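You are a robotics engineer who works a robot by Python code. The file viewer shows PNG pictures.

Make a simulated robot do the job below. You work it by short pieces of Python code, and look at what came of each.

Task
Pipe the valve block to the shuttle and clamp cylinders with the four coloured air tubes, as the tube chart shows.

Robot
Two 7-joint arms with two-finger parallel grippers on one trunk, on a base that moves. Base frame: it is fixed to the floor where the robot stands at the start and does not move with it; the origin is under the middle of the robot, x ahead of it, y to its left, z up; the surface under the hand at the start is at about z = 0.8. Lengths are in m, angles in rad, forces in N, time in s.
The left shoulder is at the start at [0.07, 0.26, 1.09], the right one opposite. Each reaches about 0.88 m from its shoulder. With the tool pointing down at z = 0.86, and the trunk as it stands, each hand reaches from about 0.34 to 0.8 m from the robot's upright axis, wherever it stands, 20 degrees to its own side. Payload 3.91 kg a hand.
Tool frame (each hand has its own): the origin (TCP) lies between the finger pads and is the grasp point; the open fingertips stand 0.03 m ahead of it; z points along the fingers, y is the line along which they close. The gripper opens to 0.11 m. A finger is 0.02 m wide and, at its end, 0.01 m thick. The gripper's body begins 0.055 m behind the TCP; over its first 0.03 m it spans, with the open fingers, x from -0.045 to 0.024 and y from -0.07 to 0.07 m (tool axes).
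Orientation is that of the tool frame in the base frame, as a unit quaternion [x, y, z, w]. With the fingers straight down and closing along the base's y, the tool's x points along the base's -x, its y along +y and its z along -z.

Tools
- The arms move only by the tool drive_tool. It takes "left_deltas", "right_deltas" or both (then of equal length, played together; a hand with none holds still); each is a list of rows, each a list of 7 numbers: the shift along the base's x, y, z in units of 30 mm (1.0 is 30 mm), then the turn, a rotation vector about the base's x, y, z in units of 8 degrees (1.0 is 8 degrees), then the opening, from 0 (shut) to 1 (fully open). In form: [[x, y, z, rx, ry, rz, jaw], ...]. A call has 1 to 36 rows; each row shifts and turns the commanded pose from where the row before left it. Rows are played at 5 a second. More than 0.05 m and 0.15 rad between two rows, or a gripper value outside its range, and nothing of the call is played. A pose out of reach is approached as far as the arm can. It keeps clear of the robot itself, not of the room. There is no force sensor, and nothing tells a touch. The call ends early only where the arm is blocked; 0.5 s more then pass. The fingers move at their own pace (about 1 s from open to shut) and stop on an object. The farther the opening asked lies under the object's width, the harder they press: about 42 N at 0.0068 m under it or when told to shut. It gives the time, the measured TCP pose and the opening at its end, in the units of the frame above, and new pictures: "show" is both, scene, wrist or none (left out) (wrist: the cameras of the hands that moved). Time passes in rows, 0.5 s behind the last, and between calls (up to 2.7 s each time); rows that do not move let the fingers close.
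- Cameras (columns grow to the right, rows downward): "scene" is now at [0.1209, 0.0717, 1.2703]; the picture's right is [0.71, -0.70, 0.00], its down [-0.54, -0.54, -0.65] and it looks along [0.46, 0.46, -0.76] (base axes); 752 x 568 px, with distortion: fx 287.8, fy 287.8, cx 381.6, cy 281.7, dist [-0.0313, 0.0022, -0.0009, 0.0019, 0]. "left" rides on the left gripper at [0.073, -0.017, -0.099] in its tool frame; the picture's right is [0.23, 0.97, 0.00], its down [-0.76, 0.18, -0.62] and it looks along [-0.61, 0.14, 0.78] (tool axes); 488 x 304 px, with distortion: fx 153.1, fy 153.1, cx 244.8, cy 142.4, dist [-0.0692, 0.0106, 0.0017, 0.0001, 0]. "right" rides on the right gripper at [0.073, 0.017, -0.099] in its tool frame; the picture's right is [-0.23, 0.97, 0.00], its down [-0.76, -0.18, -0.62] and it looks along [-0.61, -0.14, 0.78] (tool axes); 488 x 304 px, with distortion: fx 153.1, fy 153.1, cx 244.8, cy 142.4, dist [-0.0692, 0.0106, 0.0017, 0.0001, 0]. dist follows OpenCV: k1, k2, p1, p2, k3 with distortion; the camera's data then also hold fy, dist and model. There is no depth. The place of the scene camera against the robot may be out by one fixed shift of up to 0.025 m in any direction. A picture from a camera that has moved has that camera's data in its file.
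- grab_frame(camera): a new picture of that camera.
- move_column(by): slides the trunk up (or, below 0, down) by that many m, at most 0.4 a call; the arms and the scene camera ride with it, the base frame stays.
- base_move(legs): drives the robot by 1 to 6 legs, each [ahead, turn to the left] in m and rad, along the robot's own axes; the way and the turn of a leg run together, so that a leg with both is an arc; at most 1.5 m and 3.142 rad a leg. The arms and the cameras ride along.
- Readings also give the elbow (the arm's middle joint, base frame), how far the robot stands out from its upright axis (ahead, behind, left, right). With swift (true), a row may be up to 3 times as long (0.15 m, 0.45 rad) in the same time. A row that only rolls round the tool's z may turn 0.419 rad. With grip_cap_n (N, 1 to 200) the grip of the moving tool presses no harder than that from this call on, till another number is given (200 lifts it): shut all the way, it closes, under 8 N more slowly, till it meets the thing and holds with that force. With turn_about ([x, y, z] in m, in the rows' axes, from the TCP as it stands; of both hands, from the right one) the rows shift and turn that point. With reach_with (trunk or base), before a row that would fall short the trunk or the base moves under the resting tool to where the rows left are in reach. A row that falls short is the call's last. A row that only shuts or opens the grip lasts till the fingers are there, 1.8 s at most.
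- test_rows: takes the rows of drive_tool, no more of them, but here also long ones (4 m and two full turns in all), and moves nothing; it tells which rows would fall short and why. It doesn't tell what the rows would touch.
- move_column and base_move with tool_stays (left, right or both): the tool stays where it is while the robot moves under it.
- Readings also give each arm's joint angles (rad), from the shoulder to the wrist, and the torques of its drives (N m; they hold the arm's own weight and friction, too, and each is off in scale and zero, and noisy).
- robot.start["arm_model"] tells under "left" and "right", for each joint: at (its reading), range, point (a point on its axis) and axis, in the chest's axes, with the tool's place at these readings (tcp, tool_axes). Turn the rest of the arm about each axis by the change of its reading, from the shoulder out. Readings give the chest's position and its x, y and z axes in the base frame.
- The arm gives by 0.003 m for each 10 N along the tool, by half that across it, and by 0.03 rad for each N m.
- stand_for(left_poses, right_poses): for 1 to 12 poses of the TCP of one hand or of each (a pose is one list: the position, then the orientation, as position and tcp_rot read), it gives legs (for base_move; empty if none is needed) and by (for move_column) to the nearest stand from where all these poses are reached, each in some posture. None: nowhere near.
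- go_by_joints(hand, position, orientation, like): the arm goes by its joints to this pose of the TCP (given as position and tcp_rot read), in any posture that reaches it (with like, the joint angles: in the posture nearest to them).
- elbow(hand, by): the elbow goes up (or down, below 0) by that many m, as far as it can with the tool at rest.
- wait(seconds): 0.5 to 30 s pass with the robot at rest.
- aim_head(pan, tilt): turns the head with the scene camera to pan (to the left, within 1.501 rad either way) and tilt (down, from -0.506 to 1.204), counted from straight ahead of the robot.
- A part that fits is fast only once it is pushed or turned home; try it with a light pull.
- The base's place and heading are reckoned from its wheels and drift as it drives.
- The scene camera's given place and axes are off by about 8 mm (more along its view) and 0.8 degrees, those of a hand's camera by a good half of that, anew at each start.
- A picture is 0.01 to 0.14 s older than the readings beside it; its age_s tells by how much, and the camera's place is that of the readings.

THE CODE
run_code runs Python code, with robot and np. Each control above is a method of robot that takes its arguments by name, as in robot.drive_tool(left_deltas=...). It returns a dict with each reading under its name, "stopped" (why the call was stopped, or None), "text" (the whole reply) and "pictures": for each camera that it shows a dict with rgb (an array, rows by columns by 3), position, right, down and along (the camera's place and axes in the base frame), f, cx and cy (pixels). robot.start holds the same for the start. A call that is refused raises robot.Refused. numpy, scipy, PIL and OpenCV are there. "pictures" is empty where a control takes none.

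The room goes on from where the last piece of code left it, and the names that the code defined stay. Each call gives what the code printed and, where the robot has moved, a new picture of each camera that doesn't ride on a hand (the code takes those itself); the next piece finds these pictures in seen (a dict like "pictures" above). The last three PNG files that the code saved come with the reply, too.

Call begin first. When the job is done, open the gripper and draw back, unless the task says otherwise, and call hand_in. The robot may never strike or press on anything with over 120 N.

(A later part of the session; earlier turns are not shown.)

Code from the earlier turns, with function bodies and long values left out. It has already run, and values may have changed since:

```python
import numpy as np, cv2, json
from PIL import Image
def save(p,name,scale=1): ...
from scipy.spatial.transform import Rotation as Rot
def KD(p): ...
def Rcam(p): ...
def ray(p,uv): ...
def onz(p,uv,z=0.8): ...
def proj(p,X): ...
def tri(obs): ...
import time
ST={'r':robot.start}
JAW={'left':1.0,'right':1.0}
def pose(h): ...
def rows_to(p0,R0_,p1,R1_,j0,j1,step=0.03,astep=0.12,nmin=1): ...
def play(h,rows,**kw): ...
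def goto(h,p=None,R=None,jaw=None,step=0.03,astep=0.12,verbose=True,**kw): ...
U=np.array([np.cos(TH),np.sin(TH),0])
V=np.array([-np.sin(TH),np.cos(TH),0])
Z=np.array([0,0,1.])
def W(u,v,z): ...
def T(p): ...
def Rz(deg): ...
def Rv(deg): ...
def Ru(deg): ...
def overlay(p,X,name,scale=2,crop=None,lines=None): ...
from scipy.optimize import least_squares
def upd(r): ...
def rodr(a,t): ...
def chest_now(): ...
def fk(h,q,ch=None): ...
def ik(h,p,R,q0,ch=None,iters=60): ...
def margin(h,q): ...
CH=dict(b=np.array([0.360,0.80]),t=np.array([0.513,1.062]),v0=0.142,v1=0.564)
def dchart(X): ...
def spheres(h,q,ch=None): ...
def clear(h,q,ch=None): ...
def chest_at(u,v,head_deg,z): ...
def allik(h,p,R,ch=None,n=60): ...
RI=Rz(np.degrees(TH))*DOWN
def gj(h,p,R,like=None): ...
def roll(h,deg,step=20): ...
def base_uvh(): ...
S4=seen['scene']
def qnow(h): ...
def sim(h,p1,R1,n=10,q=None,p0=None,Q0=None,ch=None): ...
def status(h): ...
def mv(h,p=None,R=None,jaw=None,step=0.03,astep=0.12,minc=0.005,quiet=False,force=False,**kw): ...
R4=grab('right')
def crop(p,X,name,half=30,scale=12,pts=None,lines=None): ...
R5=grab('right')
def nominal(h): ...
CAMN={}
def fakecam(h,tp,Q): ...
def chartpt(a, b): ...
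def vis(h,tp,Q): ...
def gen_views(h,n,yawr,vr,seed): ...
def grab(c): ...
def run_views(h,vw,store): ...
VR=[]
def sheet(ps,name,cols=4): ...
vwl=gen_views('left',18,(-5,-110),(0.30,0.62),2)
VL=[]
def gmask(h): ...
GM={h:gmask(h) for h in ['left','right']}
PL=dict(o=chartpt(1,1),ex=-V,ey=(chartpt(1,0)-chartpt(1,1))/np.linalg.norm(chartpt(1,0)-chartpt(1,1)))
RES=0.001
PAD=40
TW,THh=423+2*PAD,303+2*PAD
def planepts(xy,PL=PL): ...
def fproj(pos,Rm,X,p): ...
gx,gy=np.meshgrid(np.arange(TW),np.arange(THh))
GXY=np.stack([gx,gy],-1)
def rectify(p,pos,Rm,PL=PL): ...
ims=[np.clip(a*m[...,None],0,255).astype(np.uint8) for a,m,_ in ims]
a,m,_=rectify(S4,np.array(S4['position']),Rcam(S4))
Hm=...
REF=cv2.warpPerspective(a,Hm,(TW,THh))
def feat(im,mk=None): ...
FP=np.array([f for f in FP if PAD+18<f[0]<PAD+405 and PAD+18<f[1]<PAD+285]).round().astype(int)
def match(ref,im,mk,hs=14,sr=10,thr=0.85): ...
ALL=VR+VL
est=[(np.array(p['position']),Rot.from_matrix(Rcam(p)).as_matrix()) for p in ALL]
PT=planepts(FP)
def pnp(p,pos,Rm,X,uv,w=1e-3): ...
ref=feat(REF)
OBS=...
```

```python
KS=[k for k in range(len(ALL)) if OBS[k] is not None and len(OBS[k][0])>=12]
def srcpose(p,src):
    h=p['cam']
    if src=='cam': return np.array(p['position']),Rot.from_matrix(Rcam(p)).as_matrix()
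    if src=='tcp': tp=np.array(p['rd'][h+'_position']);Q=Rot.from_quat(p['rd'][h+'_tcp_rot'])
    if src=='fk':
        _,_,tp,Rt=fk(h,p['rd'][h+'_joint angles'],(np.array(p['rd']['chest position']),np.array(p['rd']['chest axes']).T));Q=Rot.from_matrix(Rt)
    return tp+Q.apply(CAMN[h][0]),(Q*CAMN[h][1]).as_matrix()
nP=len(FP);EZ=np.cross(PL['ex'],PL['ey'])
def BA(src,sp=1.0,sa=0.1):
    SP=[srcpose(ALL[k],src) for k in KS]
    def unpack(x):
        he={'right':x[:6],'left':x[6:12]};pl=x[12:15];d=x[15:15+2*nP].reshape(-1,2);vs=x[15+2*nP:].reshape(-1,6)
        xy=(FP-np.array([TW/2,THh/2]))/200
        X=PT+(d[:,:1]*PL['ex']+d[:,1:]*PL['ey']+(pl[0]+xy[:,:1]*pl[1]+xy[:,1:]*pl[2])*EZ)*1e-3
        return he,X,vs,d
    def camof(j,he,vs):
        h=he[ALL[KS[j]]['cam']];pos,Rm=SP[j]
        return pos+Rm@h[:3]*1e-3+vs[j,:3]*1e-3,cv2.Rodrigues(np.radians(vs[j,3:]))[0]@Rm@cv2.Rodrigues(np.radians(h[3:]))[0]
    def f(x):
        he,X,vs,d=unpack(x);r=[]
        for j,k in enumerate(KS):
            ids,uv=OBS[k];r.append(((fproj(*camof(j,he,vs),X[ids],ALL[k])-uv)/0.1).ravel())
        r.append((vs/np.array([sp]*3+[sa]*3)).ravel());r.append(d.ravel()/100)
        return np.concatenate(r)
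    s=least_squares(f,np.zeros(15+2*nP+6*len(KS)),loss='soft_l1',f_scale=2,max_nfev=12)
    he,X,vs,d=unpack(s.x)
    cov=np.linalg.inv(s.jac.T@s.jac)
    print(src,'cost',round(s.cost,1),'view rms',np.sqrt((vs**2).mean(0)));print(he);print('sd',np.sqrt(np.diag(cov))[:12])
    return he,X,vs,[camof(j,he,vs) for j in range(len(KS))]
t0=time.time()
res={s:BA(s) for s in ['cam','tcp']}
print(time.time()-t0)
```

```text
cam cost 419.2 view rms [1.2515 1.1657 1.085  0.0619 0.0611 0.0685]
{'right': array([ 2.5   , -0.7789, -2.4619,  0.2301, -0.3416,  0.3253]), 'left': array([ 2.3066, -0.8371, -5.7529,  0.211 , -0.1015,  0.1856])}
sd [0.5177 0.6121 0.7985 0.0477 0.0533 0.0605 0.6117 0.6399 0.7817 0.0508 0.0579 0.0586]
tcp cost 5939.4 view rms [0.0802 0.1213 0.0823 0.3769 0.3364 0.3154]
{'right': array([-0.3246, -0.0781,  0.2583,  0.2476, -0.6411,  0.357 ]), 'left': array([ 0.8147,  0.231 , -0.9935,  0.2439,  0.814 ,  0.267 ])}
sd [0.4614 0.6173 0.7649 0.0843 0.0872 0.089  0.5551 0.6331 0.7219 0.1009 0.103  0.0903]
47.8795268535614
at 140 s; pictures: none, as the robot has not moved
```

```python
TP=res['cam'][3]
def hefit(src,hs=('right','left')):
    J=[j for j,k in enumerate(KS) if ALL[k]['cam'] in hs];SP=[srcpose(ALL[KS[j]],src) for j in J]
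    c0=chartpt(.5,.5)
    def f(x):
        r=[];Rw=cv2.Rodrigues(np.radians(x[15:18]))[0]
        for j,(pos,Rm) in zip(J,SP):
            h=x[:6] if ALL[KS[j]]['cam']=='right' else x[6:12]
            pt=c0+Rw@(TP[j][0]-c0)*(1+x[18]/100)+x[12:15]*1e-3;Rt=Rw@TP[j][1]
            r.append(np.r_[(pt-pos-Rm@h[:3]*1e-3)*1000,10*np.degrees(cv2.Rodrigues(Rt@(Rm@cv2.Rodrigues(np.radians(h[3:]))[0]).T)[0].ravel())])
        return np.r_[np.concatenate(r),x*1e-3]
    s=least_squares(f,np.zeros(19));r=s.fun[:-19].reshape(-1,6)
    print(src,'rms mm / 0.1deg',np.sqrt((r**2).mean(0)));print('  ',s.x)
    return s.x,r
F={s:hefit(s) for s in ['cam','tcp','fk']}
print(np.round(np.hstack([F['cam'][1],F['tcp'][1],F['fk'][1][:,:3]]),1))
```

```text
cam rms mm / 0.1deg [0.6875 0.7201 0.7664 0.6049 0.5953 0.6775]
   [ 1.9627 -1.5796 -4.5333  0.2411 -0.4612  0.4112 -0.2235 -0.1378 -4.9222  0.2169 -0.217   0.268  -0.3709 -3.5929  0.9968 -0.0354 -0.0025 -0.1499 -0.3657]
tcp rms mm / 0.1deg [0.6054 0.6097 0.6663 0.67   0.6544 0.6302]
   [-0.3917 -1.5126 -5.2946  0.1807 -0.4366  0.4647  1.0737  1.1642 -4.8917  0.3436 -0.2521  0.2431 -0.8193 -3.7903  1.0702 -0.0797  0.0366 -0.0553 -0.218 ]
fk rms mm / 0.1deg [0.756  0.4827 0.6691 0.605  0.5639 0.8725]
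   [ 0.3063 -1.1112 -4.5136  0.1485 -0.3661  0.4594  1.2782  0.676  -4.9861  0.3593 -0.2284  0.3201 -1.2253 -3.2991  1.5951 -0.0418  0.0183 -0.0411 -0.3929]
[[ 0.7 -1.4  0.2  0.1 -0.6  0.4 -0.5 -0.4  1.1 -0.9 -0.6  1.3  0.3 -0.4  1.2]
 [ 0.4  0.   0.9 -1.1  0.7  0.5 -0.  -0.5 -0.  -1.4  0.6  0.9  0.5 -0.1  1.1]
 [ 2.  -0.8  1.7  0.7  0.5  1.3  0.5 -1.3  0.1  1.3 -0.8  0.7  1.1 -0.5  0.4]
 [-0.2  1.3 -0.5 -0.4  0.1 -0.5 -0.3  0.7 -0.2 -0.3  0.1 -1.2 -1.1 -0.1 -1.1]
 [-0.2  0.4 -0.3 -0.2 -1.1  0.2 -0.2  0.4  0.1  0.7 -1.   0.1 -0.7  0.4 -0.8]
 [-0.9 -1.1 -0.9  0.3  0.1  0.7  0.   0.2 -0.1 -0.1  0.   0.2  0.9  0.4  0.5]
 [-0.6  0.5 -0.  -0.1  0.5 -1.   1.2  0.6  0.7  0.1  0.6 -0.4 -0.1  0.4 -0.7]
 [ 0.3 -1.1 -0.5  0.5 -0.1 -0.2  0.3 -0.5  0.7 -0.4  0.2  0.6 -0.5 -0.  -0. ]
 [ 0.5 -0.1  0.2  0.  -0.4 -0.3 -0.3  0.3 -1.6  0.9 -0.9  0.1 -0.5 -0.1  0. ]
 [ 0.2  0.6  0.2 -0.3 -0.4  0.1 -0.5  0.1  0.1 -0.4 -1.  -0.5  0.2  0.9  0.3]
 [ 0.4 -0.4  0.1 -0.4  0.2  0.2 -0.4 -0.4  0.1  0.8 -0.1 -0.9 -0.4 -0.3  0.4]
 [-0.1  0.2 -1.5  0.5 -0.8  0.2 -0.9 -0.1  0.4 -0.9  0.2 -0.7 -1.3  1.   0.2]
 [-0.4  1.1  1.3 -1.3 -0.6 -0.8  0.6 -0.2 -0.4  1.   0.5 -0.   0.6  0.2 -1.1]
 [ 0.3  0.7 -0.1 -0.1  0.7 -0.4  0.2 -0.   0.1 -0.7  0.6 -0.1  1.3 -0.5  0. ]
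 [ 1.1  1.  -1.2  1.4  0.5 -0.6  0.6  2.  -1.6  0.9  1.  -0.4  0.5 -0.1 -0.9]
 [ 0.   0.3 -0.3 -0.5  0.3 -1.5 -0.7 -0.9  0.5 -0.4  0.4 -1.1 -1.  -0.6 -0.3]
 [-1.2  0.5  1.1 -0.6  1.3 -1.1 -0.2 -0.1  0.8  0.7 -0.3 -1.   0.1  0.8  0.6]
 [ 0.5  1.2  1.2  0.3  0.5 -1.5  1.1  0.1  0.4  0.1  0.8 -0.6  0.  -0.3  1.2]
 [-1.4 -0.  -0.9  0.  -0.   0.   0.5 -0.3 -0.1 -0.1  0.4  0.8  0.2 -0.9 -0.2]
 [-0.5 -0.2  0.1  1.  -0.2 -0.4  0.8 -0.3 -0.6 -0.5 -0.5  0.4 -0.9 -0.  -0.1]
 [ 0.6 -1.1 -0.  -0.5 -0.   0.1 -1.3  0.1 -0.8 -0.2 -0.9  0.7  0.1 -0.2 -0.3]
 [-0.3  0.  -0.3 -0.8  0.5  0.2  0.5  0.1 -0.6 -0.5  0.3  0.1  1.  -0.6 -0.4]
 [-0.5  0.4  0.1 -0.1 -0.2  0.2 -0.6 -0.8 -0.4  0.2  0.3  0.3 -0.5  0.2 -0.3]
 [ 0.3  0.1 -0.4 -0.  -1.4  1.2  0.   0.2  0.5  0.1  0.4  0.3  0.1  0.6  0.6]
 [ 0.1 -0.3 -0.1 -0.3 -0.2  0.6 -1.  -0.1 -0.1 -0.3 -0.3  0.   1.2  0.3  0.6]
 [-0.9 -0.3 -1.3  0.8  0.1  0.5  0.   0.5  0.1  0.7 -0.  -0.4 -1.6  0.2 -1. ]
 [ 0.1 -0.5  1.  -0.8  0.4 -0.3  0.6 -0.7  0.5  0.8  1.1  0.5  0.7 -0.8  0.6]
 [-0.2 -0.8  0.2 -0.1 -0.7 -0.2  0.   0.8 -0.9 -0.1 -1.6  0.1 -0.3  0.1 -0.8]
 [-0.2 -0.1 -0.   0.1 -0.3  0.1 -0.2  0.6  1.1 -0.8 -0.1  0.4  0.1  0.4  0.3]]
at 140 s; pictures: none, as the robot has not moved
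```

```python
# mean offsets between sources -> fused tool pose
OFF={}
for h,VS in [('right',VR),('left',VL)]:
    tp=[np.array(p['rd'][h+'_position']) for p in VS];Qs=[Rot.from_quat(p['rd'][h+'_tcp_rot']) for p in VS]
    cp=np.mean([Q.inv().apply(np.array(p['position'])-t) for p,t,Q in zip(VS,tp,Qs)],0)
    cr=Rot.concatenate([Q.inv()*Rot.from_matrix(Rcam(p)) for p,Q in zip(VS,Qs)]).mean()
    fks=[fk(h,p['rd'][h+'_joint angles'],(np.array(p['rd']['chest position']),np.array(p['rd']['chest axes']).T)) for p in VS]
    fp=np.mean([Q.inv().apply(f[2]-t) for f,t,Q in zip(fks,tp,Qs)],0)
    fr=Rot.concatenate([Q.inv()*Rot.from_matrix(f[3]) for f,Q in zip(fks,Qs)]).mean()
    OFF[h]=(cp,cr,fp,fr);print(h,cp,fp,fr.as_rotvec(degrees=True))
def fused(h,rd,p=None):
    cp,cr,fp,fr=OFF[h]
    ts=[np.array(rd[h+'_position'])];Qs=[Rot.from_quat(rd[h+'_tcp_rot'])]
    f=fk(h,rd[h+'_joint angles'],(np.array(rd['chest position']),np.array(rd['chest axes']).T))
    Qf=Rot.from_matrix(f[3])*fr.inv();Qs.append(Qf)
    if p is not None: Qs.append(Rot.from_matrix(Rcam(p))*cr.inv())
    Q=Rot.concatenate(Qs).mean();ts.append(f[2]-Q.apply(fp))
    if p is not None: ts.append(np.array(p['position'])-Q.apply(cp))
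    return np.mean(ts,0),Q
_src0=srcpose
def srcpose(p,src):
    if src!='fused': return _src0(p,src)
    h=p['cam'];t,Q=fused(h,p['rd'],p);return t+Q.apply(OFF[h][0]),(Q*OFF[h][1]).as_matrix()
x,r=hefit('fused')
HE={}
for h,hh in [('right',x[:6]),('left',x[6:12])]:
    HE[h]=(OFF[h][0]+OFF[h][1].apply(hh[:3])*1e-3,OFF[h][1]*Rot.from_rotvec(np.radians(hh[3:])));print(h,HE[h][0],HE[h][1].as_matrix().T)
def setcam(p,t,Q):
    h=p['cam'];c=dict(p);M=(Q*HE[h][1]).as_matrix()
    c.update(position=t+Q.apply(HE[h][0]),right=M[:,0],down=M[:,1],along=M[:,2],tcp=t,Q=Q);return c
def cal(p): return setcam(p,*fused(p['cam'],p['rd'],p))
def toolcam(p): return setcam(p,np.zeros(3),Rot.identity())
def look(h): return cal(grab(h))
ims=[]
for h,p in [('right',VR[0]),('left',VL[0])]:
    w=0.055
    lines=[[(-.01,s*w,-0.02),(-.01,s*w,.03),(.01,s*w,.03),(.01,s*w,-0.02)] for s in(1,-1)]+[[(.01,s*w,.03),(.01,s*(w+.01),.03)] for s in (1,-1)]
    ims.append(overlay(toolcam(p),None,'a.png',6,(130,85,370,175),lines))
Image.fromarray(np.vstack(ims)).save('c.png')
```

```text
right [ 0.074   0.0175 -0.099 ] [ 0.0004 -0.0002 -0.0001] [0.034  0.0077 0.0418]
left [ 0.0724 -0.0156 -0.0992] [-0.0002 -0.0001 -0.0005] [ 0.0149 -0.0214 -0.0347]
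fused rms mm / 0.1deg [0.4513 0.4375 0.5224 0.4223 0.4583 0.6262]
   [ 2.0803 -1.3479 -5.0221  0.2659 -0.4123  0.3773 -0.633  -0.2884 -5.3615  0.2251 -0.1798  0.2063 -0.8134 -3.5811  1.2176 -0.0527  0.0175 -0.0831 -0.3266]
right [ 0.0776  0.0205 -0.1021] [[-0.2365  0.9716  0.0012]
 [-0.763  -0.185  -0.6193]
 [-0.6015 -0.1474  0.7851]]
left [ 0.0758 -0.017  -0.1032] [[ 0.2226  0.9749  0.0003]
 [-0.7647  0.1749 -0.6202]
 [-0.6047  0.1378  0.7845]]
at 140 s; pictures: a.png, c.png
```

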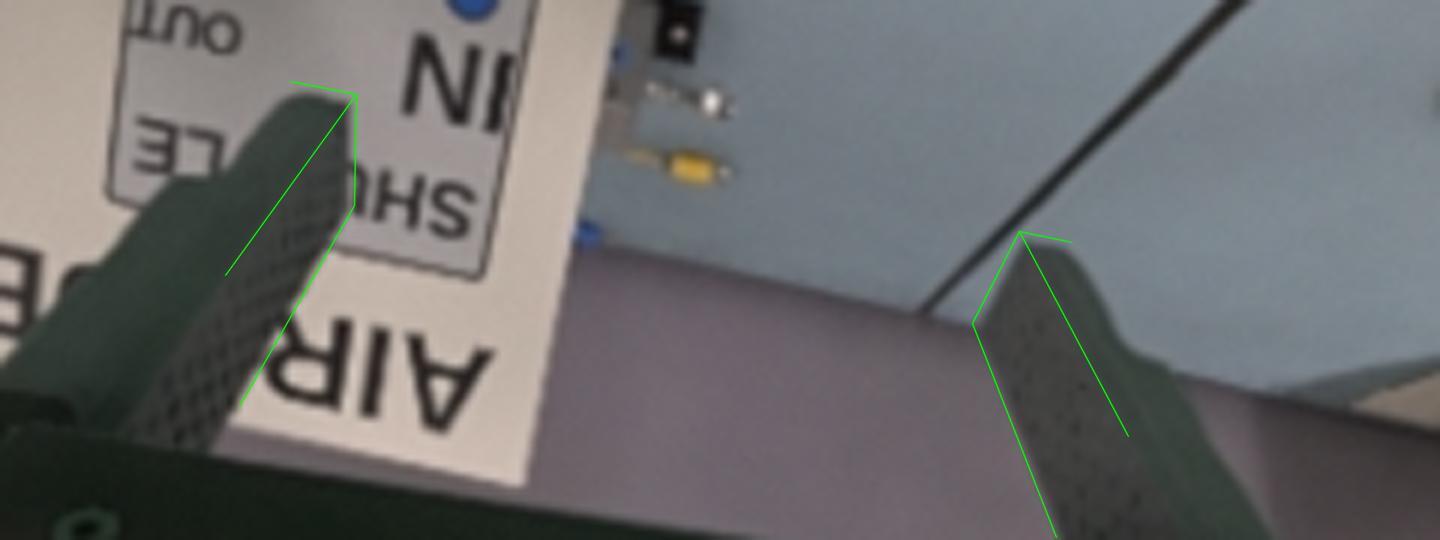

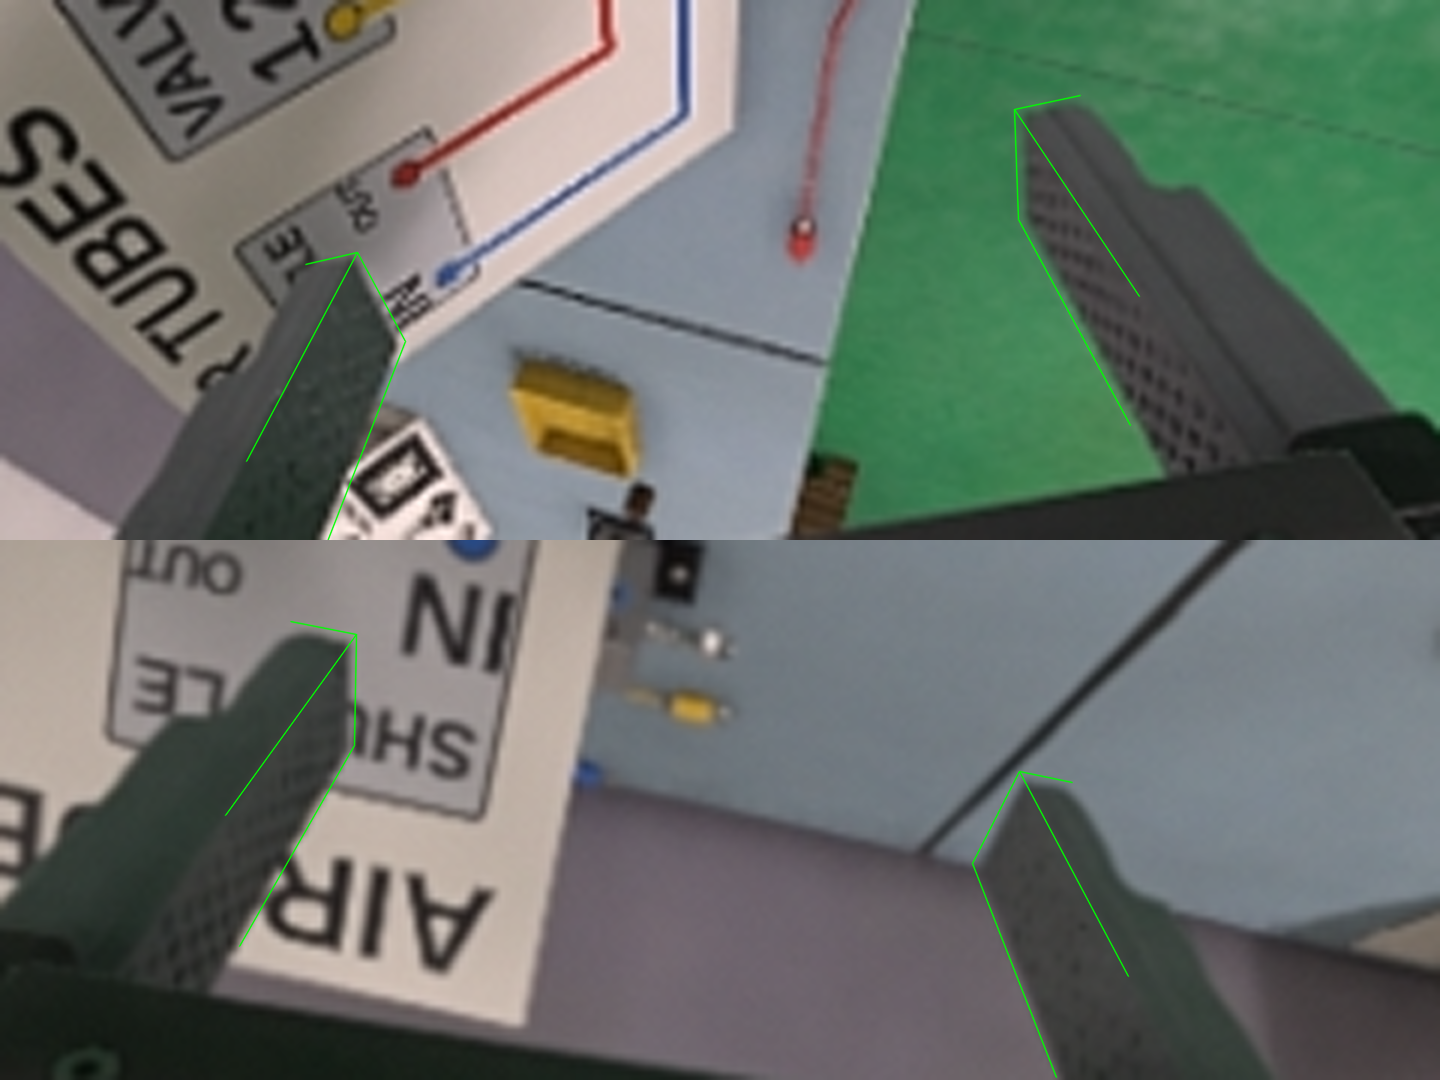

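```python
PV=[]
for (u,v,z,yw) in [(0.29,0.10,0.90,50),(0.31,0.12,0.87,90),(0.295,0.20,0.87,90),(0.26,0.17,0.88,120),(0.30,0.165,0.86,90)]:
    mv('right',W(u,v,z),Rz(yw)*RI,quiet=True);PV.append(look('right'))
PLUG=dict(af=0.016,Lb=0.026,Lt=0.016,rt=0.003)
def plugframe(ax,roll=0):
    ax=ax/np.linalg.norm(ax);up=Z-ax*(ax@Z);up/=np.linalg.norm(up);sd=np.cross(up,ax);return ax,sd,up
def hexverts(c,ax,roll,af=None,Lb=None):
    af=af or PLUG['af'];Lb=Lb or PLUG['Lb'];ax,sd,up=plugframe(ax)
    a=roll+np.arange(6)*np.pi/3;ring=(np.cos(a)[:,None]*sd+np.sin(a)[:,None]*up)*af/np.sqrt(3)
    return np.vstack([c+ax*Lb/2+ring,c-ax*Lb/2+ring])
def circ(c,ax,r,n=24):
    ax,sd,up=plugframe(ax);a=np.linspace(0,2*np.pi,n+1);return c+(np.cos(a)[:,None]*sd+np.sin(a)[:,None]*up)*r
def pluglines(c,ax,roll):
    v=hexverts(c,ax,roll);L=[np.vstack([v[:6],v[:1]]),np.vstack([v[6:],v[6:7]])]
    t=c+ax*(PLUG['Lb']/2+PLUG['Lt']);return L+[circ(t,ax,PLUG['rt'])]
def sdist(P2,px):
    hull=cv2.convexHull(P2.astype(np.float32),returnPoints=False).ravel();Hh=P2[hull];E=np.roll(Hh,-1,0)-Hh
    n=np.c_[E[:,1],-E[:,0]];n/=np.linalg.norm(n,axis=1)[:,None]+1e-12
    if ((Hh.mean(0)-Hh[0])@n[0])>0:n=-n
    return (px@n.T-(Hh*n).sum(1)).max(1)
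def score(rgb,col):
    a=np.asarray(rgb,float);r,g,b=a[...,0],a[...,1],a[...,2]
    if col=='red': return r-(g+b)/2
    if col=='yellow': return (r+g)/2-b
    if col=='blue': return b-r
    if col=='black': return -(r+g+b)/3
def pj(p,X): return fproj(np.array(p['position']),Rcam(p),np.asarray(X,float),p)
def axof(yaw,pit): return U*np.cos(yaw)*np.cos(pit)+V*np.sin(yaw)*np.cos(pit)+Z*np.sin(pit)
def fitplug(views,col,c0,yaw0,free=('u','v','z','yaw'),pit0=0,roll0=0,blur=0.45,verbose=True):
    par=dict(u=T(c0)[0]*1e3,v=T(c0)[1]*1e3,z=c0[2]*1e3,yaw=yaw0,pit=pit0,roll=roll0,af=PLUG['af']*1e3,Lb=PLUG['Lb']*1e3)
    def geo(pr): return W(pr['u'],pr['v'],pr['z'])*1e-3,axof(np.radians(pr['yaw']),np.radians(pr['pit'])),np.radians(pr['roll']),pr['af']*1e-3,pr['Lb']*1e-3
    for band,bl in [(9,2.0),(4,0.8),(2.5,blur)]:
        D=[]
        for p in views:
            P2=pj(p,hexverts(*geo(par)));x0,y0=np.floor(P2.min(0)-band-1).astype(int);x1,y1=np.ceil(P2.max(0)+band+1).astype(int)
            xs,ys=np.meshgrid(np.arange(max(x0,0),min(x1,487)),np.arange(max(y0,0),min(y1,303)));px=np.c_[xs.ravel(),ys.ravel()]
            m=sdist(P2,px)<band;px=px[m];s=score(p['rgb'],col)[px[:,1],px[:,0]];D.append((p,px,s))
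        def f(x):
            pr=dict(par);pr.update(zip(free,x));vv=hexverts(*geo(pr));r=[]
            for p,px,s in D:
                m=1/(1+np.exp(np.clip(sdist(pj(p,vv),px)/bl,-30,30)));A=np.c_[m,np.ones_like(m)]
                k=np.linalg.lstsq(A,s,rcond=None)[0];r.append((A@k-s)/s.std())
            return np.concatenate(r)
        s=least_squares(f,np.array([par[k] for k in free],float),diff_step=None,x_scale=1,max_nfev=30);par.update(zip(free,s.x))
    if verbose:print({k:round(float(v),1) for k,v in par.items()},'rms %.2f'%np.sqrt(np.mean(s.fun**2)))
    return par,geo(par)
def showplug(views,g,name='a.png',half=28,scale=7):
    ims=[crop(p,g[0],'t.jpg',half,scale,None,pluglines(*g[:3]))[0] for p in views]
    raw=[crop(p,g[0],'t.jpg',half,scale)[0] for p in views]
    Image.fromarray(np.vstack([np.hstack(ims),np.hstack(raw)])).save(name)
par,g=fitplug(PV,'red',W(0.312,0.16,0.808),-90,free=('u','v','z','yaw','roll','af','Lb'))
PLUG['af']=g[3];PLUG['Lb']=g[4]
showplug(PV,g,'p1.png')
```

```text
{'u': 307.1, 'v': 160.5, 'z': 808.7, 'yaw': -90.3, 'pit': 0.0, 'roll': 6.7, 'af': 12.4, 'Lb': 22.2} rms 0.28
at 148 s; pictures: scene, p1.png
```

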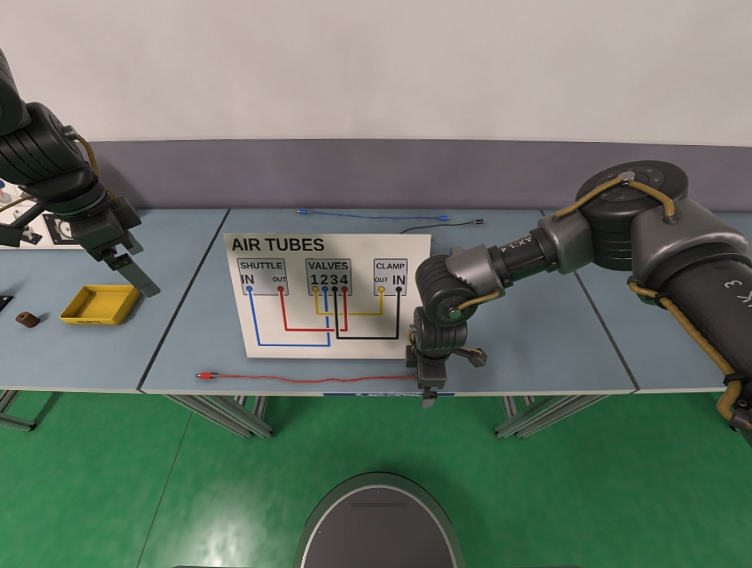

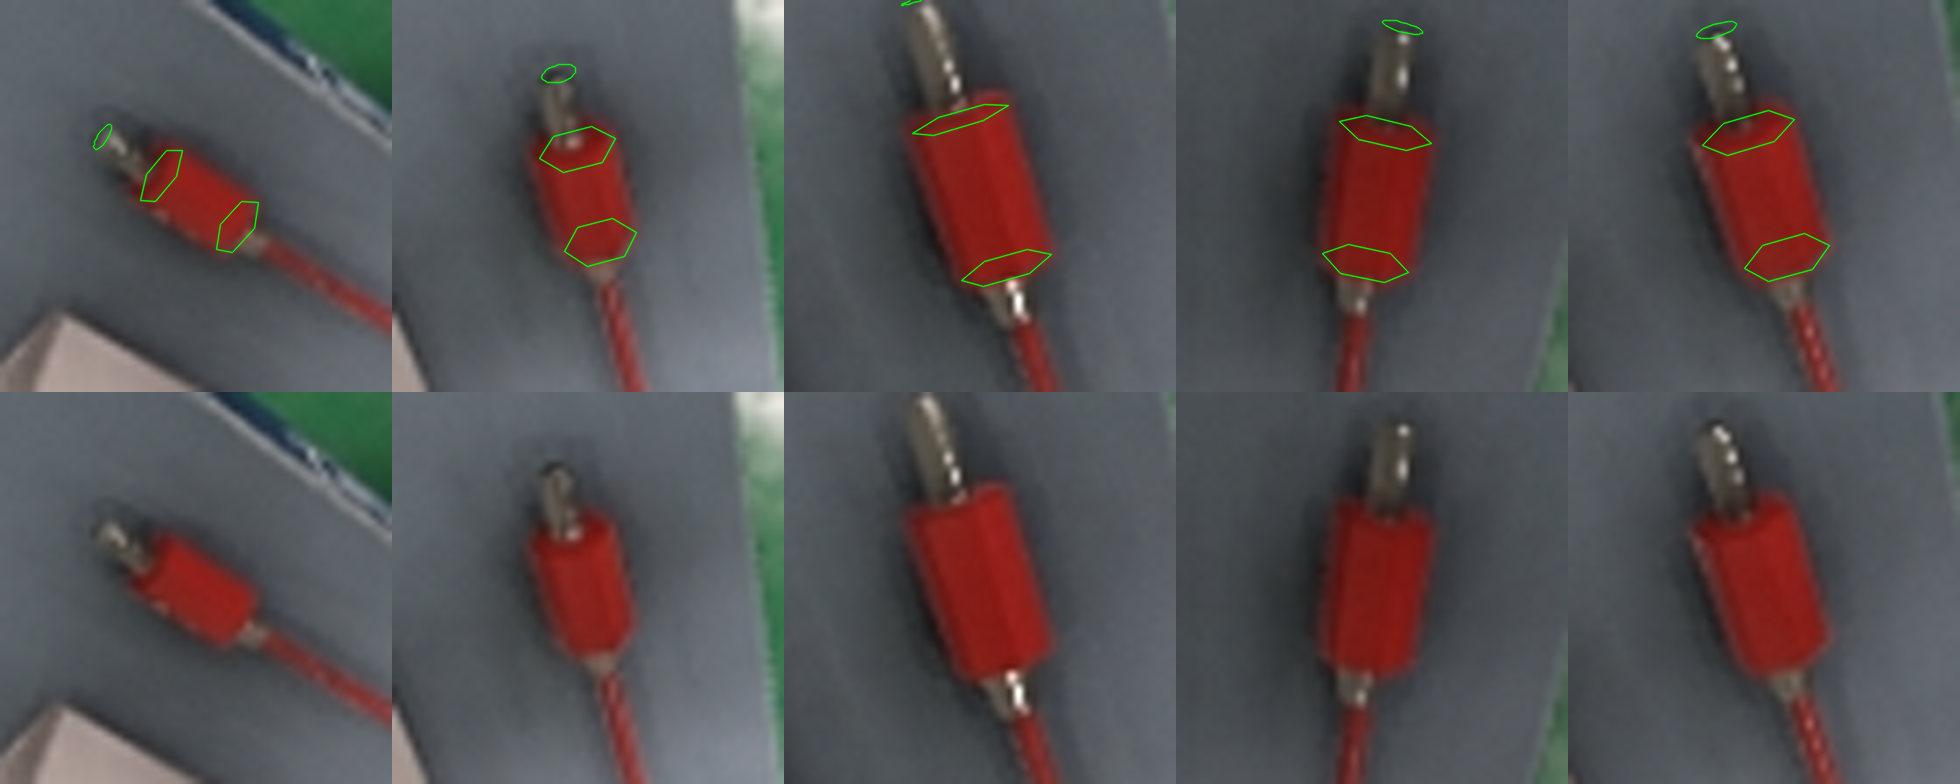

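```python
PLUG.update(af=0.0135,Lb=0.024,Lt=0.015)
def fpose(h):
    return fused(h,ST['r'])
def jaw(h,j,n=1,**kw):
    r=play(h,[[0,0,0,0,0,0,j]]*n,**kw);print(h,'width',r[h+'_width']);return r
def fine(h,p,R,tol=0.0008,n=3,step=0.01):
    for i in range(n):
        t,Q=fpose(h);e=p-t;er=(R*Q.inv()).as_rotvec()
        if np.linalg.norm(e)<tol and np.linalg.norm(er)<0.006:break
        play(h,rows_to(t,Q,p,R,JAW[h],JAW[h],step))
    t,Q=fpose(h);print('  fine',T(t),'err',np.round(T(t-p)*1000,1),np.round(T((Q*R.inv()).as_rotvec(degrees=True)),2))
pc=g[0]
mv('right',np.r_[pc[:2],0.86],Rz(90)*RI,jaw=0.36)
fine('right',np.r_[pc[:2],0.845],Rz(90)*RI)
fine('right',np.r_[pc[:2],0.8335],Rz(90)*RI,n=2)
A1=look('right')
jaw('right',0.0)
A2=look('right')
ims=[crop(p,pc,'t.jpg',45,8,None,pluglines(*g[:3]))[0] for p in [A1,A2]]
Image.fromarray(np.hstack(ims)).save('p2.png')
```

```text
err mm [-0.4 -0.1  0. ] deg 0.33 simclear 0.033 body right uvz [0.3067 0.1604 0.86  ] q [ 1.51  0.17 -2.15  1.87 -1.02 -0.23  1.66] clear 0.033 body w 0.0396 chest z 1.2925
  fine [0.3073 0.1601 0.8452] err [ 0.2 -0.4  0.2] [-0.06 -0.03 -0.16]
  fine [0.3062 0.1593 0.8337] err [-0.9 -1.1  0.2] [ 0.24 -0.02 -0.15]
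right width 0.0142
at 153 s; pictures: scene, p2.png
```

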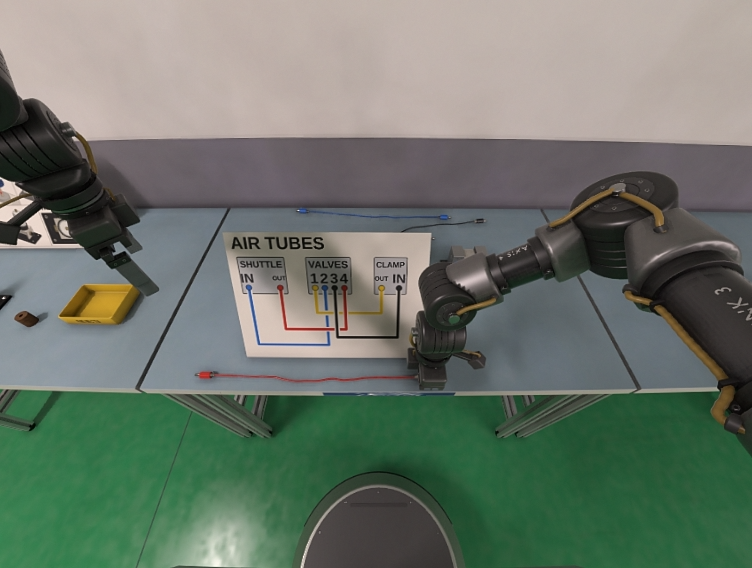

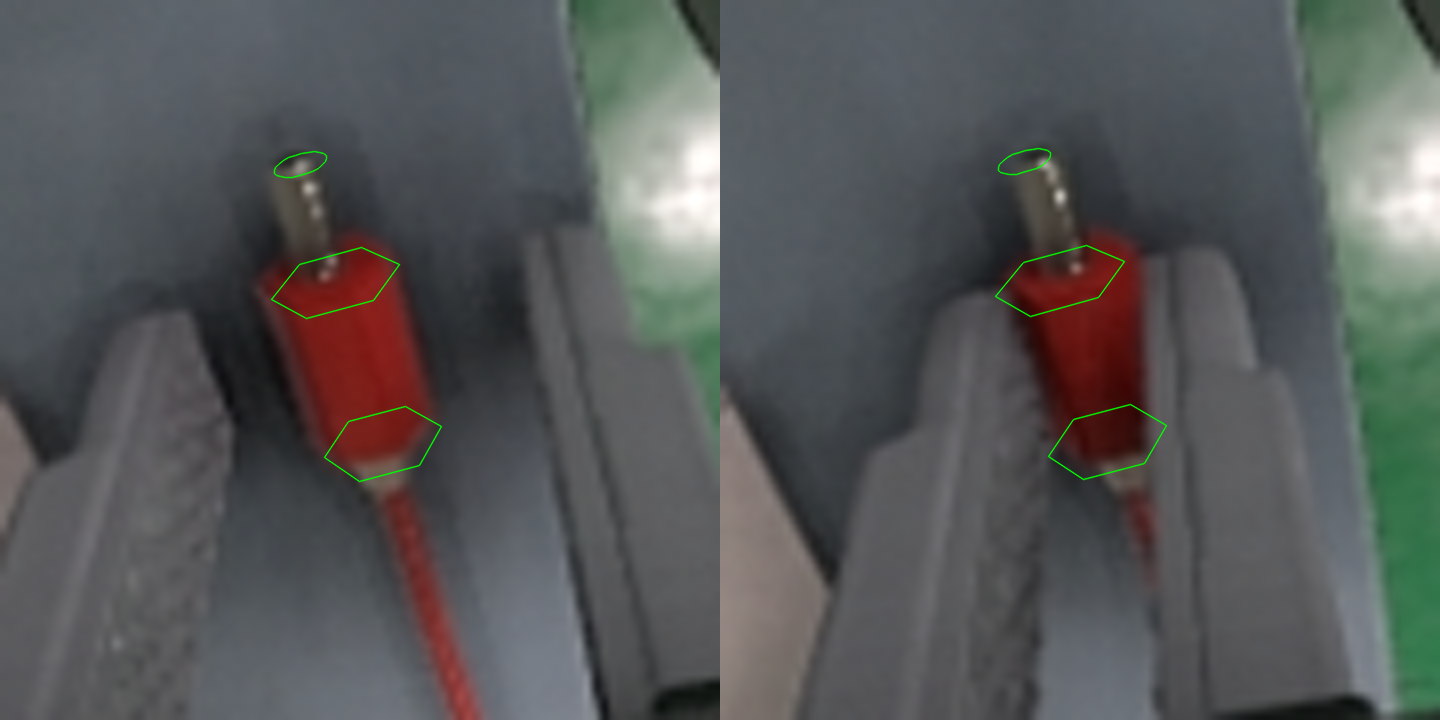

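```python
mv('right',W(0.307,0.165,0.87),Rz(90)*RI,step=0.01)
mv('right',W(0.307,0.19,0.94),Rz(90)*RI,step=0.015)
A3=look('right')
save(A3,'p3.png',3)
S=grab('scene');overlay(S,None,'p4.png',4,(170,250,520,420))
```

```text
err mm [1.3 1.8 0.3] deg 0.24 simclear 0.023 body right uvz [0.3083 0.1668 0.8703] q [ 1.52  0.16 -2.12  1.88 -1.05 -0.21  1.68] clear 0.037 body w 0.0142 chest z 1.2924
  err mm [-1.1 -1.5  1.3] deg 0.24 simclear 0.041 body right uvz [0.3059 0.1885 0.9413] q [ 1.64  0.13 -2.03  1.97 -1.13 -0.11  1.81] clear 0.075 body w 0.0142 chest z 1.2976
at 155 s; pictures: scene, p3.png, p4.png
```

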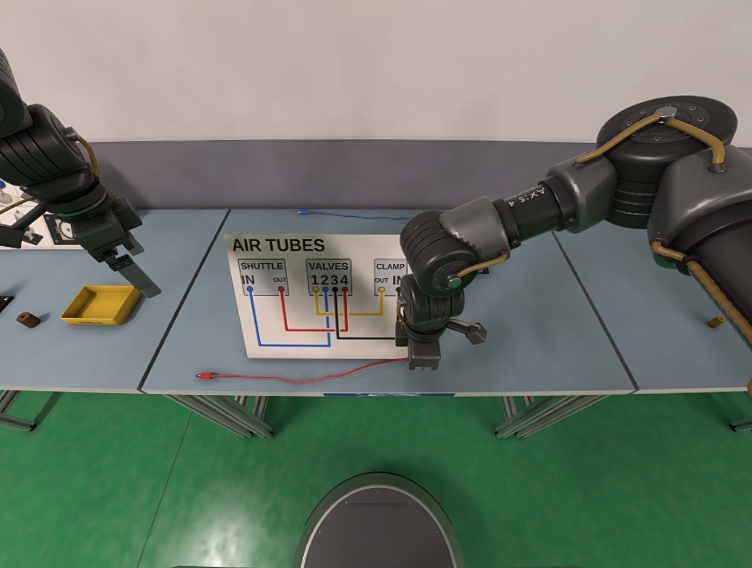

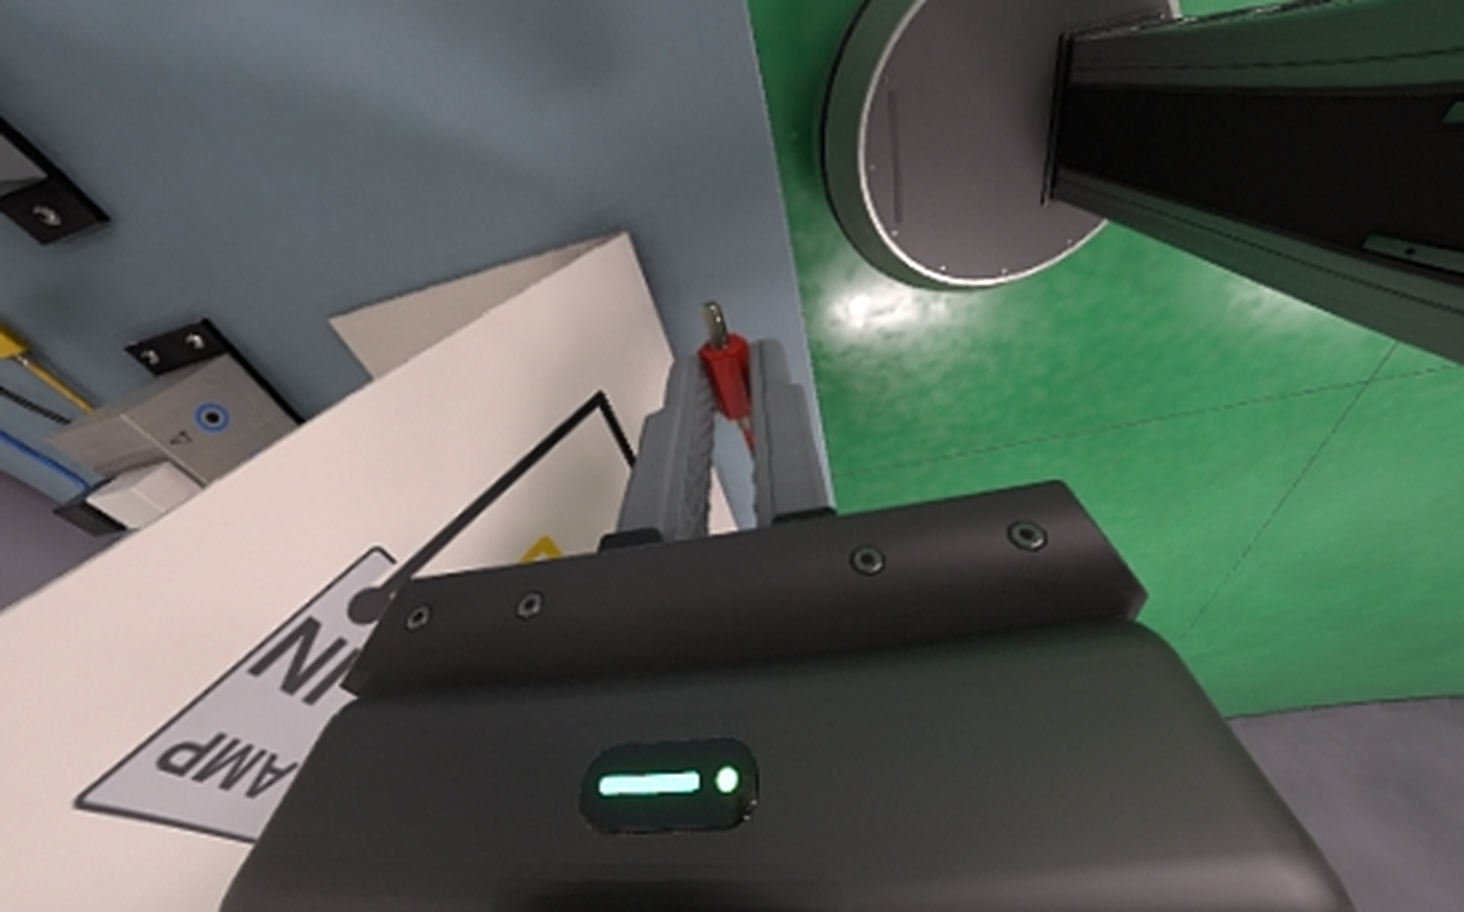

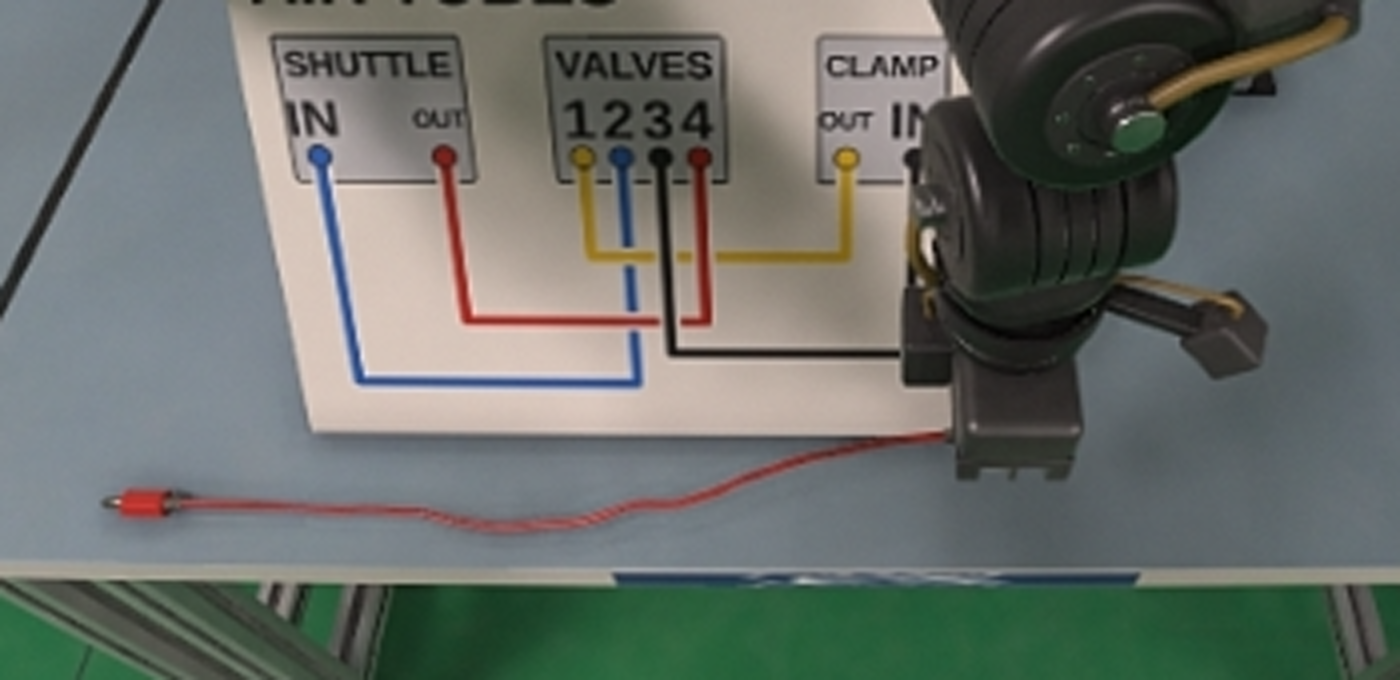

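```python
mv('right',W(0.307,0.165,0.87),Rz(90)*RI,step=0.015)
fine('right',np.r_[pc[:2],0.8345],Rz(90)*RI,n=1)
jaw('right',0.36)
mv('right',W(0.30,0.16,0.92),Rz(90)*RI,step=0.02)
A4=look('right');save(A4,'p5.png',2)
mv('right',W(0.33,0.0,1.12),Rz(90)*RI)
# chart in true coordinates from the adjusted views
VRc=[cal(p) for p in VR];VLc=[cal(p) for p in VL]
print(T(onz(A4,(0,0),0.8)))
for k in (12,13):
    overlay(VRc[k],[chartpt(a,b) for a in(0,1) for b in (0,1)],'p%d.png'%k,2)
```

```text
err mm [ 1.4 -0.3 -0.8] deg 0.24 simclear 0.038 body right uvz [0.3084 0.1647 0.8692] q [ 1.49  0.18 -2.1   1.87 -1.06 -0.23  1.66] clear 0.037 body w 0.0142 chest z 1.2977
  fine [0.3069 0.1612 0.8337] err [-0.2  0.7 -0.8] [0.24 0.43 0.01]
right width 0.0394
  err mm [-1.7 -0.1 -0.9] deg 0.38 simclear 0.024 body right uvz [0.2983 0.1599 0.9191] q [ 1.58  0.2  -2.03  2.   -1.15 -0.18  1.77] clear 0.071 body w 0.0394 chest z 1.2976
  err mm [ 0.2 -1.7  3.7] deg 0.26 simclear 0.079 body right uvz [ 0.3302 -0.0017  1.1237] q [ 2.14  0.68 -2.03  2.19 -1.25  0.31  1.47] clear 0.210 body w 0.0394 chest z 1.2881
[ 0.5419 -0.015   0.8   ]
at 163 s; pictures: scene, p5.png, p12.png, p13.png
```

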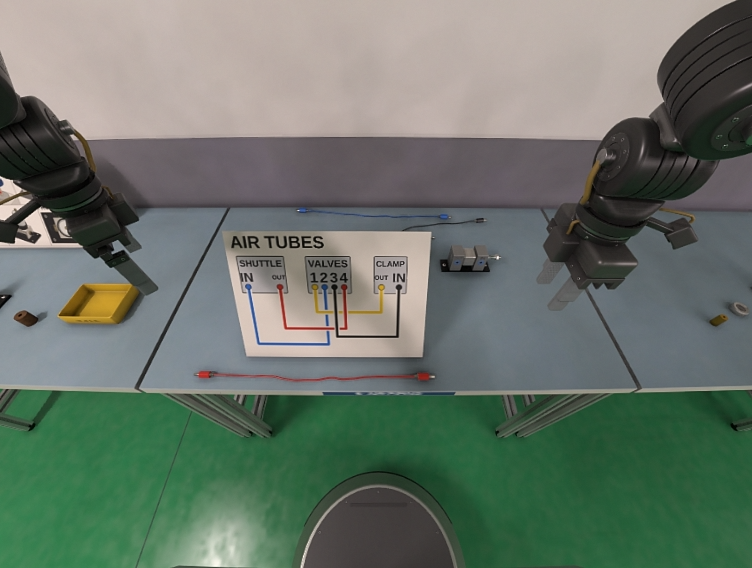

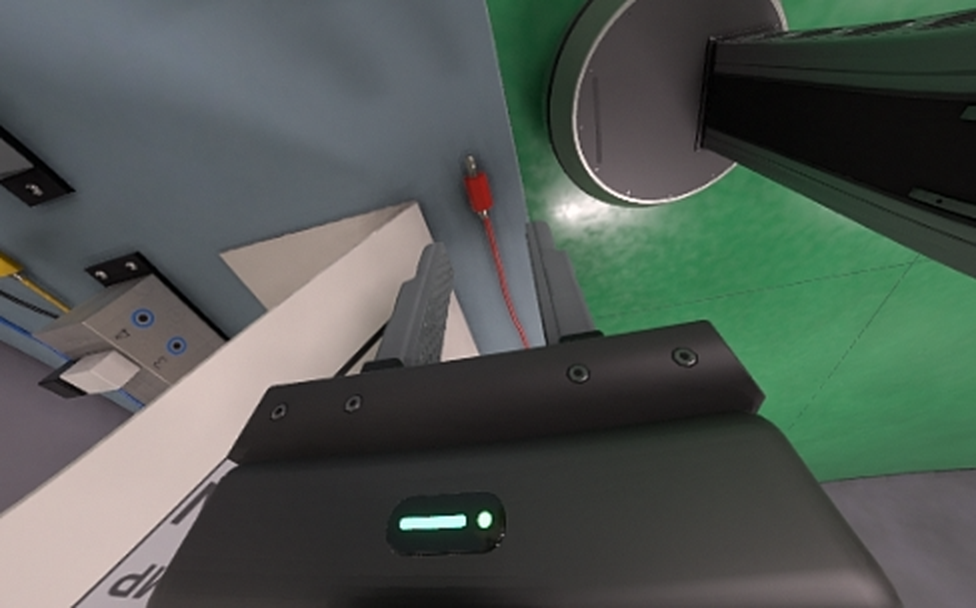

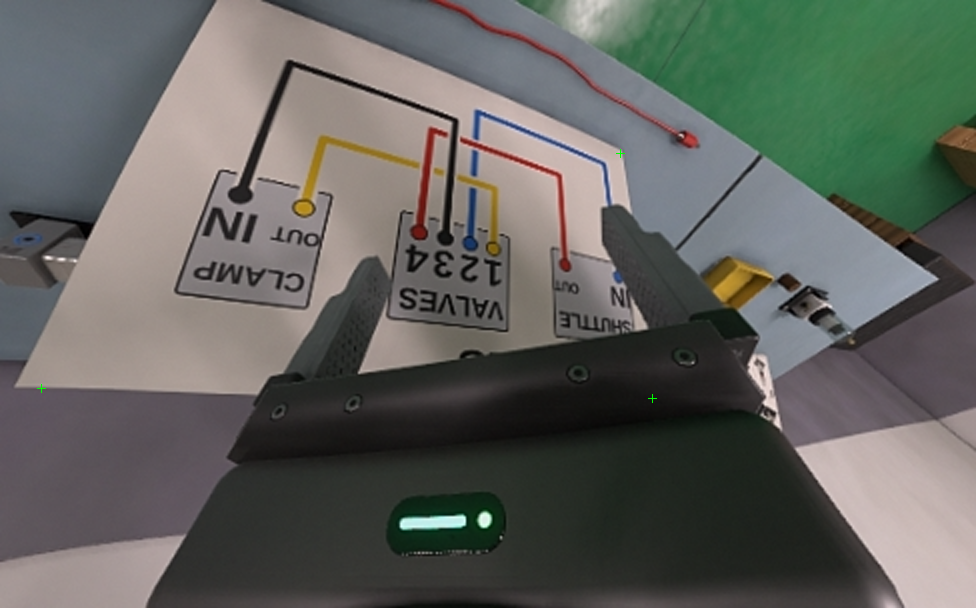

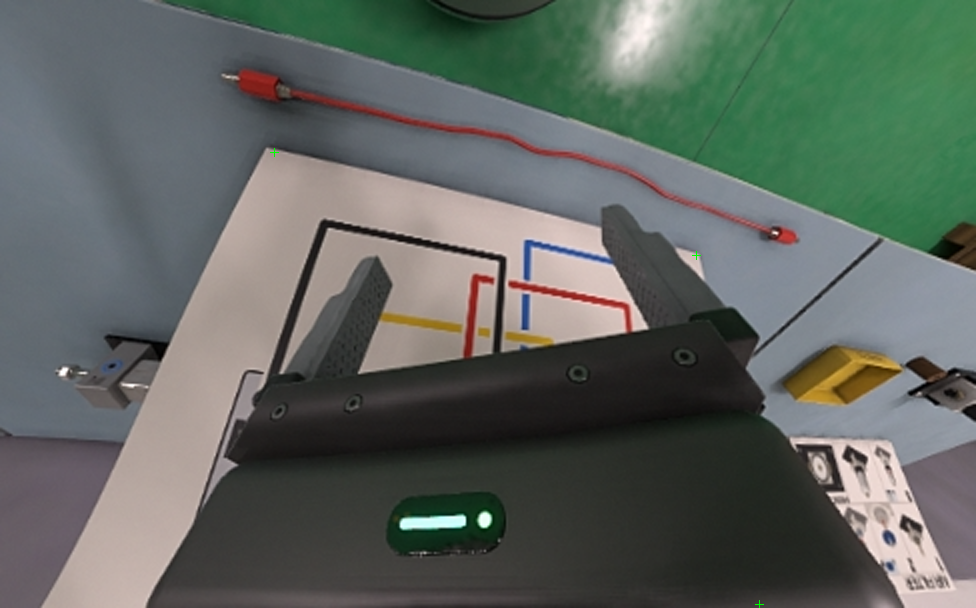

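```python
CH.update(v0=0.155,v1=0.586)
RF=Rz(180)*RI
def family(h,p,R,ch,q0,n=14,ds=0.22):
    q,ok=ik(h,p,R,q0,ch)
    if not ok: return []
    out=[q]
    for sg in (1,-1):
        qq=q.copy();prev=None
        for i in range(n):
            pts,axs,tc,Rt=fk(h,qq,ch);J=np.vstack([np.cross(axs,tc-pts).T,axs.T]);nv=np.linalg.svd(J)[2][-1]
            nv=nv*(sg*np.sign(nv[2]) if prev is None else np.sign(nv@prev));prev=nv
            q2=qq+ds*nv
            if margin(h,q2).min()<0:break
            q2,ok=ik(h,p,R,q2,ch,10)
            if not ok:break
            out.append(q2);qq=q2
    return out
def armclear(h,q,ch=None):
    S,N=spheres(h,q,ch);d=dchart(S[:,:3])-S[:,3];i=d.argmin();return d[i],N[i]
def best(h,p,R,ch,j7=-0.8):
    F=family(h,p,R,ch,np.array([1.4,0.4,-2.1,1.4,-0.9,0,j7]))
    F=[q for q in F if margin(h,q).min()>0.05]
    if not F:return None
    q=max(F,key=lambda q:armclear(h,q,ch)[0]);return q,armclear(h,q,ch)
KEY=[('left',n,W(0.595,v,0.86),RF,-.8) for n,v in [('V1',.305),('V3',.225),('SI',.56),('SO',.44)]]+[('right',n,W(0.595,v,0.86),RF,-.8) for n,v in [('CO',.05),('CI',-.02),('V2',.265),('V4',.185)]]
KEY+=[('left',n,W(u,v,0.833),Rz(-90)*RI,.8) for n,u,v in [('yL',.78,.61),('kL',.725,.385),('bL',.88,.54)]]+[('right',n,W(u,v,0.833),Rz(90)*RI,.8) for n,u,v in [('yR',.77,.105),('kR',.855,-.085),('bR',.88,.03)]]
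for su,sz in [(0.2,1.3),(0.25,1.25),(0.25,1.33),(0.3,1.28),(0.3,1.38)]:
    ch=chest_at(su,0.26,0,sz);s=''
    for h,n,p,R,j7 in KEY:
        b=best(h,p,R,ch,j7);s+='%s:%s '%(n,'--' if b is None else '%d'%(b[1][0]*1000))
    print(su,sz,s)
X,e=tri([(cal(PV[0]),(0,0)),(cal(PV[1]),(0,0))])
X,e=tri([(R4,(1075/3,185/3)),(R5,(1065/3,260/3))]);print('column foot front',T(X)-T(np.array(ST['r']['chest position']))*[1,1,0],e)
```

```text
0.2 1.3 V1:38 V3:38 SI:33 SO:40 CO:75 CI:133 V2:38 V4:38 yL:151 kL:136 bL:-- yR:192 kR:212 bR:-- 
0.25 1.25 V1:30 V3:30 SI:37 SO:34 CO:69 CI:128 V2:30 V4:30 yL:135 kL:137 bL:115 yR:192 kR:220 bR:191 
0.25 1.33 V1:35 V3:36 SI:33 SO:40 CO:73 CI:132 V2:35 V4:36 yL:177 kL:152 bL:152 yR:210 kR:251 bR:211 
0.3 1.28 V1:27 V3:28 SI:38 SO:31 CO:68 CI:127 V2:27 V4:27 yL:151 kL:151 bL:144 yR:204 kR:230 bR:214 
0.3 1.38 V1:35 V3:35 SI:32 SO:40 CO:75 CI:135 V2:35 V4:36 yL:204 kL:166 bL:198 yR:214 kR:284 bR:254 
column foot front [-0.0366  0.1031  0.2946] [array([ 0. , -0.1]), array([-0.,  0.])]
at 163 s; pictures: none, as the robot has not moved
```

```python
upd(robot.move_column(by=0.045))
mv('right',W(0.33,-0.05,1.19),Rz(60)*RI,jaw=0.36)
mv('left',W(0.33,0.58,1.19),Rz(-60)*RI,jaw=0.36)
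u,v,hd=base_uvh()
r=upd(robot.base_move(legs=[[0.22,0]]));print(base_uvh(),r['stands out'])
save(look('right'),'p1.png',2)
```

```text
err mm [ 0.7 -1.   1.7] deg 0.24 simclear 0.240 body right uvz [ 0.3307 -0.051   1.1917] q [ 2.26  0.78 -2.13  2.18 -1.26  0.36  1.84] clear 0.300 body w 0.0394 chest z 1.3354
  err mm [0.2 1.1 1.4] deg 0.68 simclear 0.191 body left uvz [0.3302 0.5811 1.1914] q [ 2.24  0.8  -2.08  2.17 -1.32  0.36  1.82] clear 0.216 body w 0.0398 chest z 1.3364
(np.float64(0.10611857808380837), np.float64(0.261245339452153), np.float64(0.00738055098076551)) [0.494, 0.284, 0.592, 0.587]
at 169 s; pictures: scene, p1.png
```

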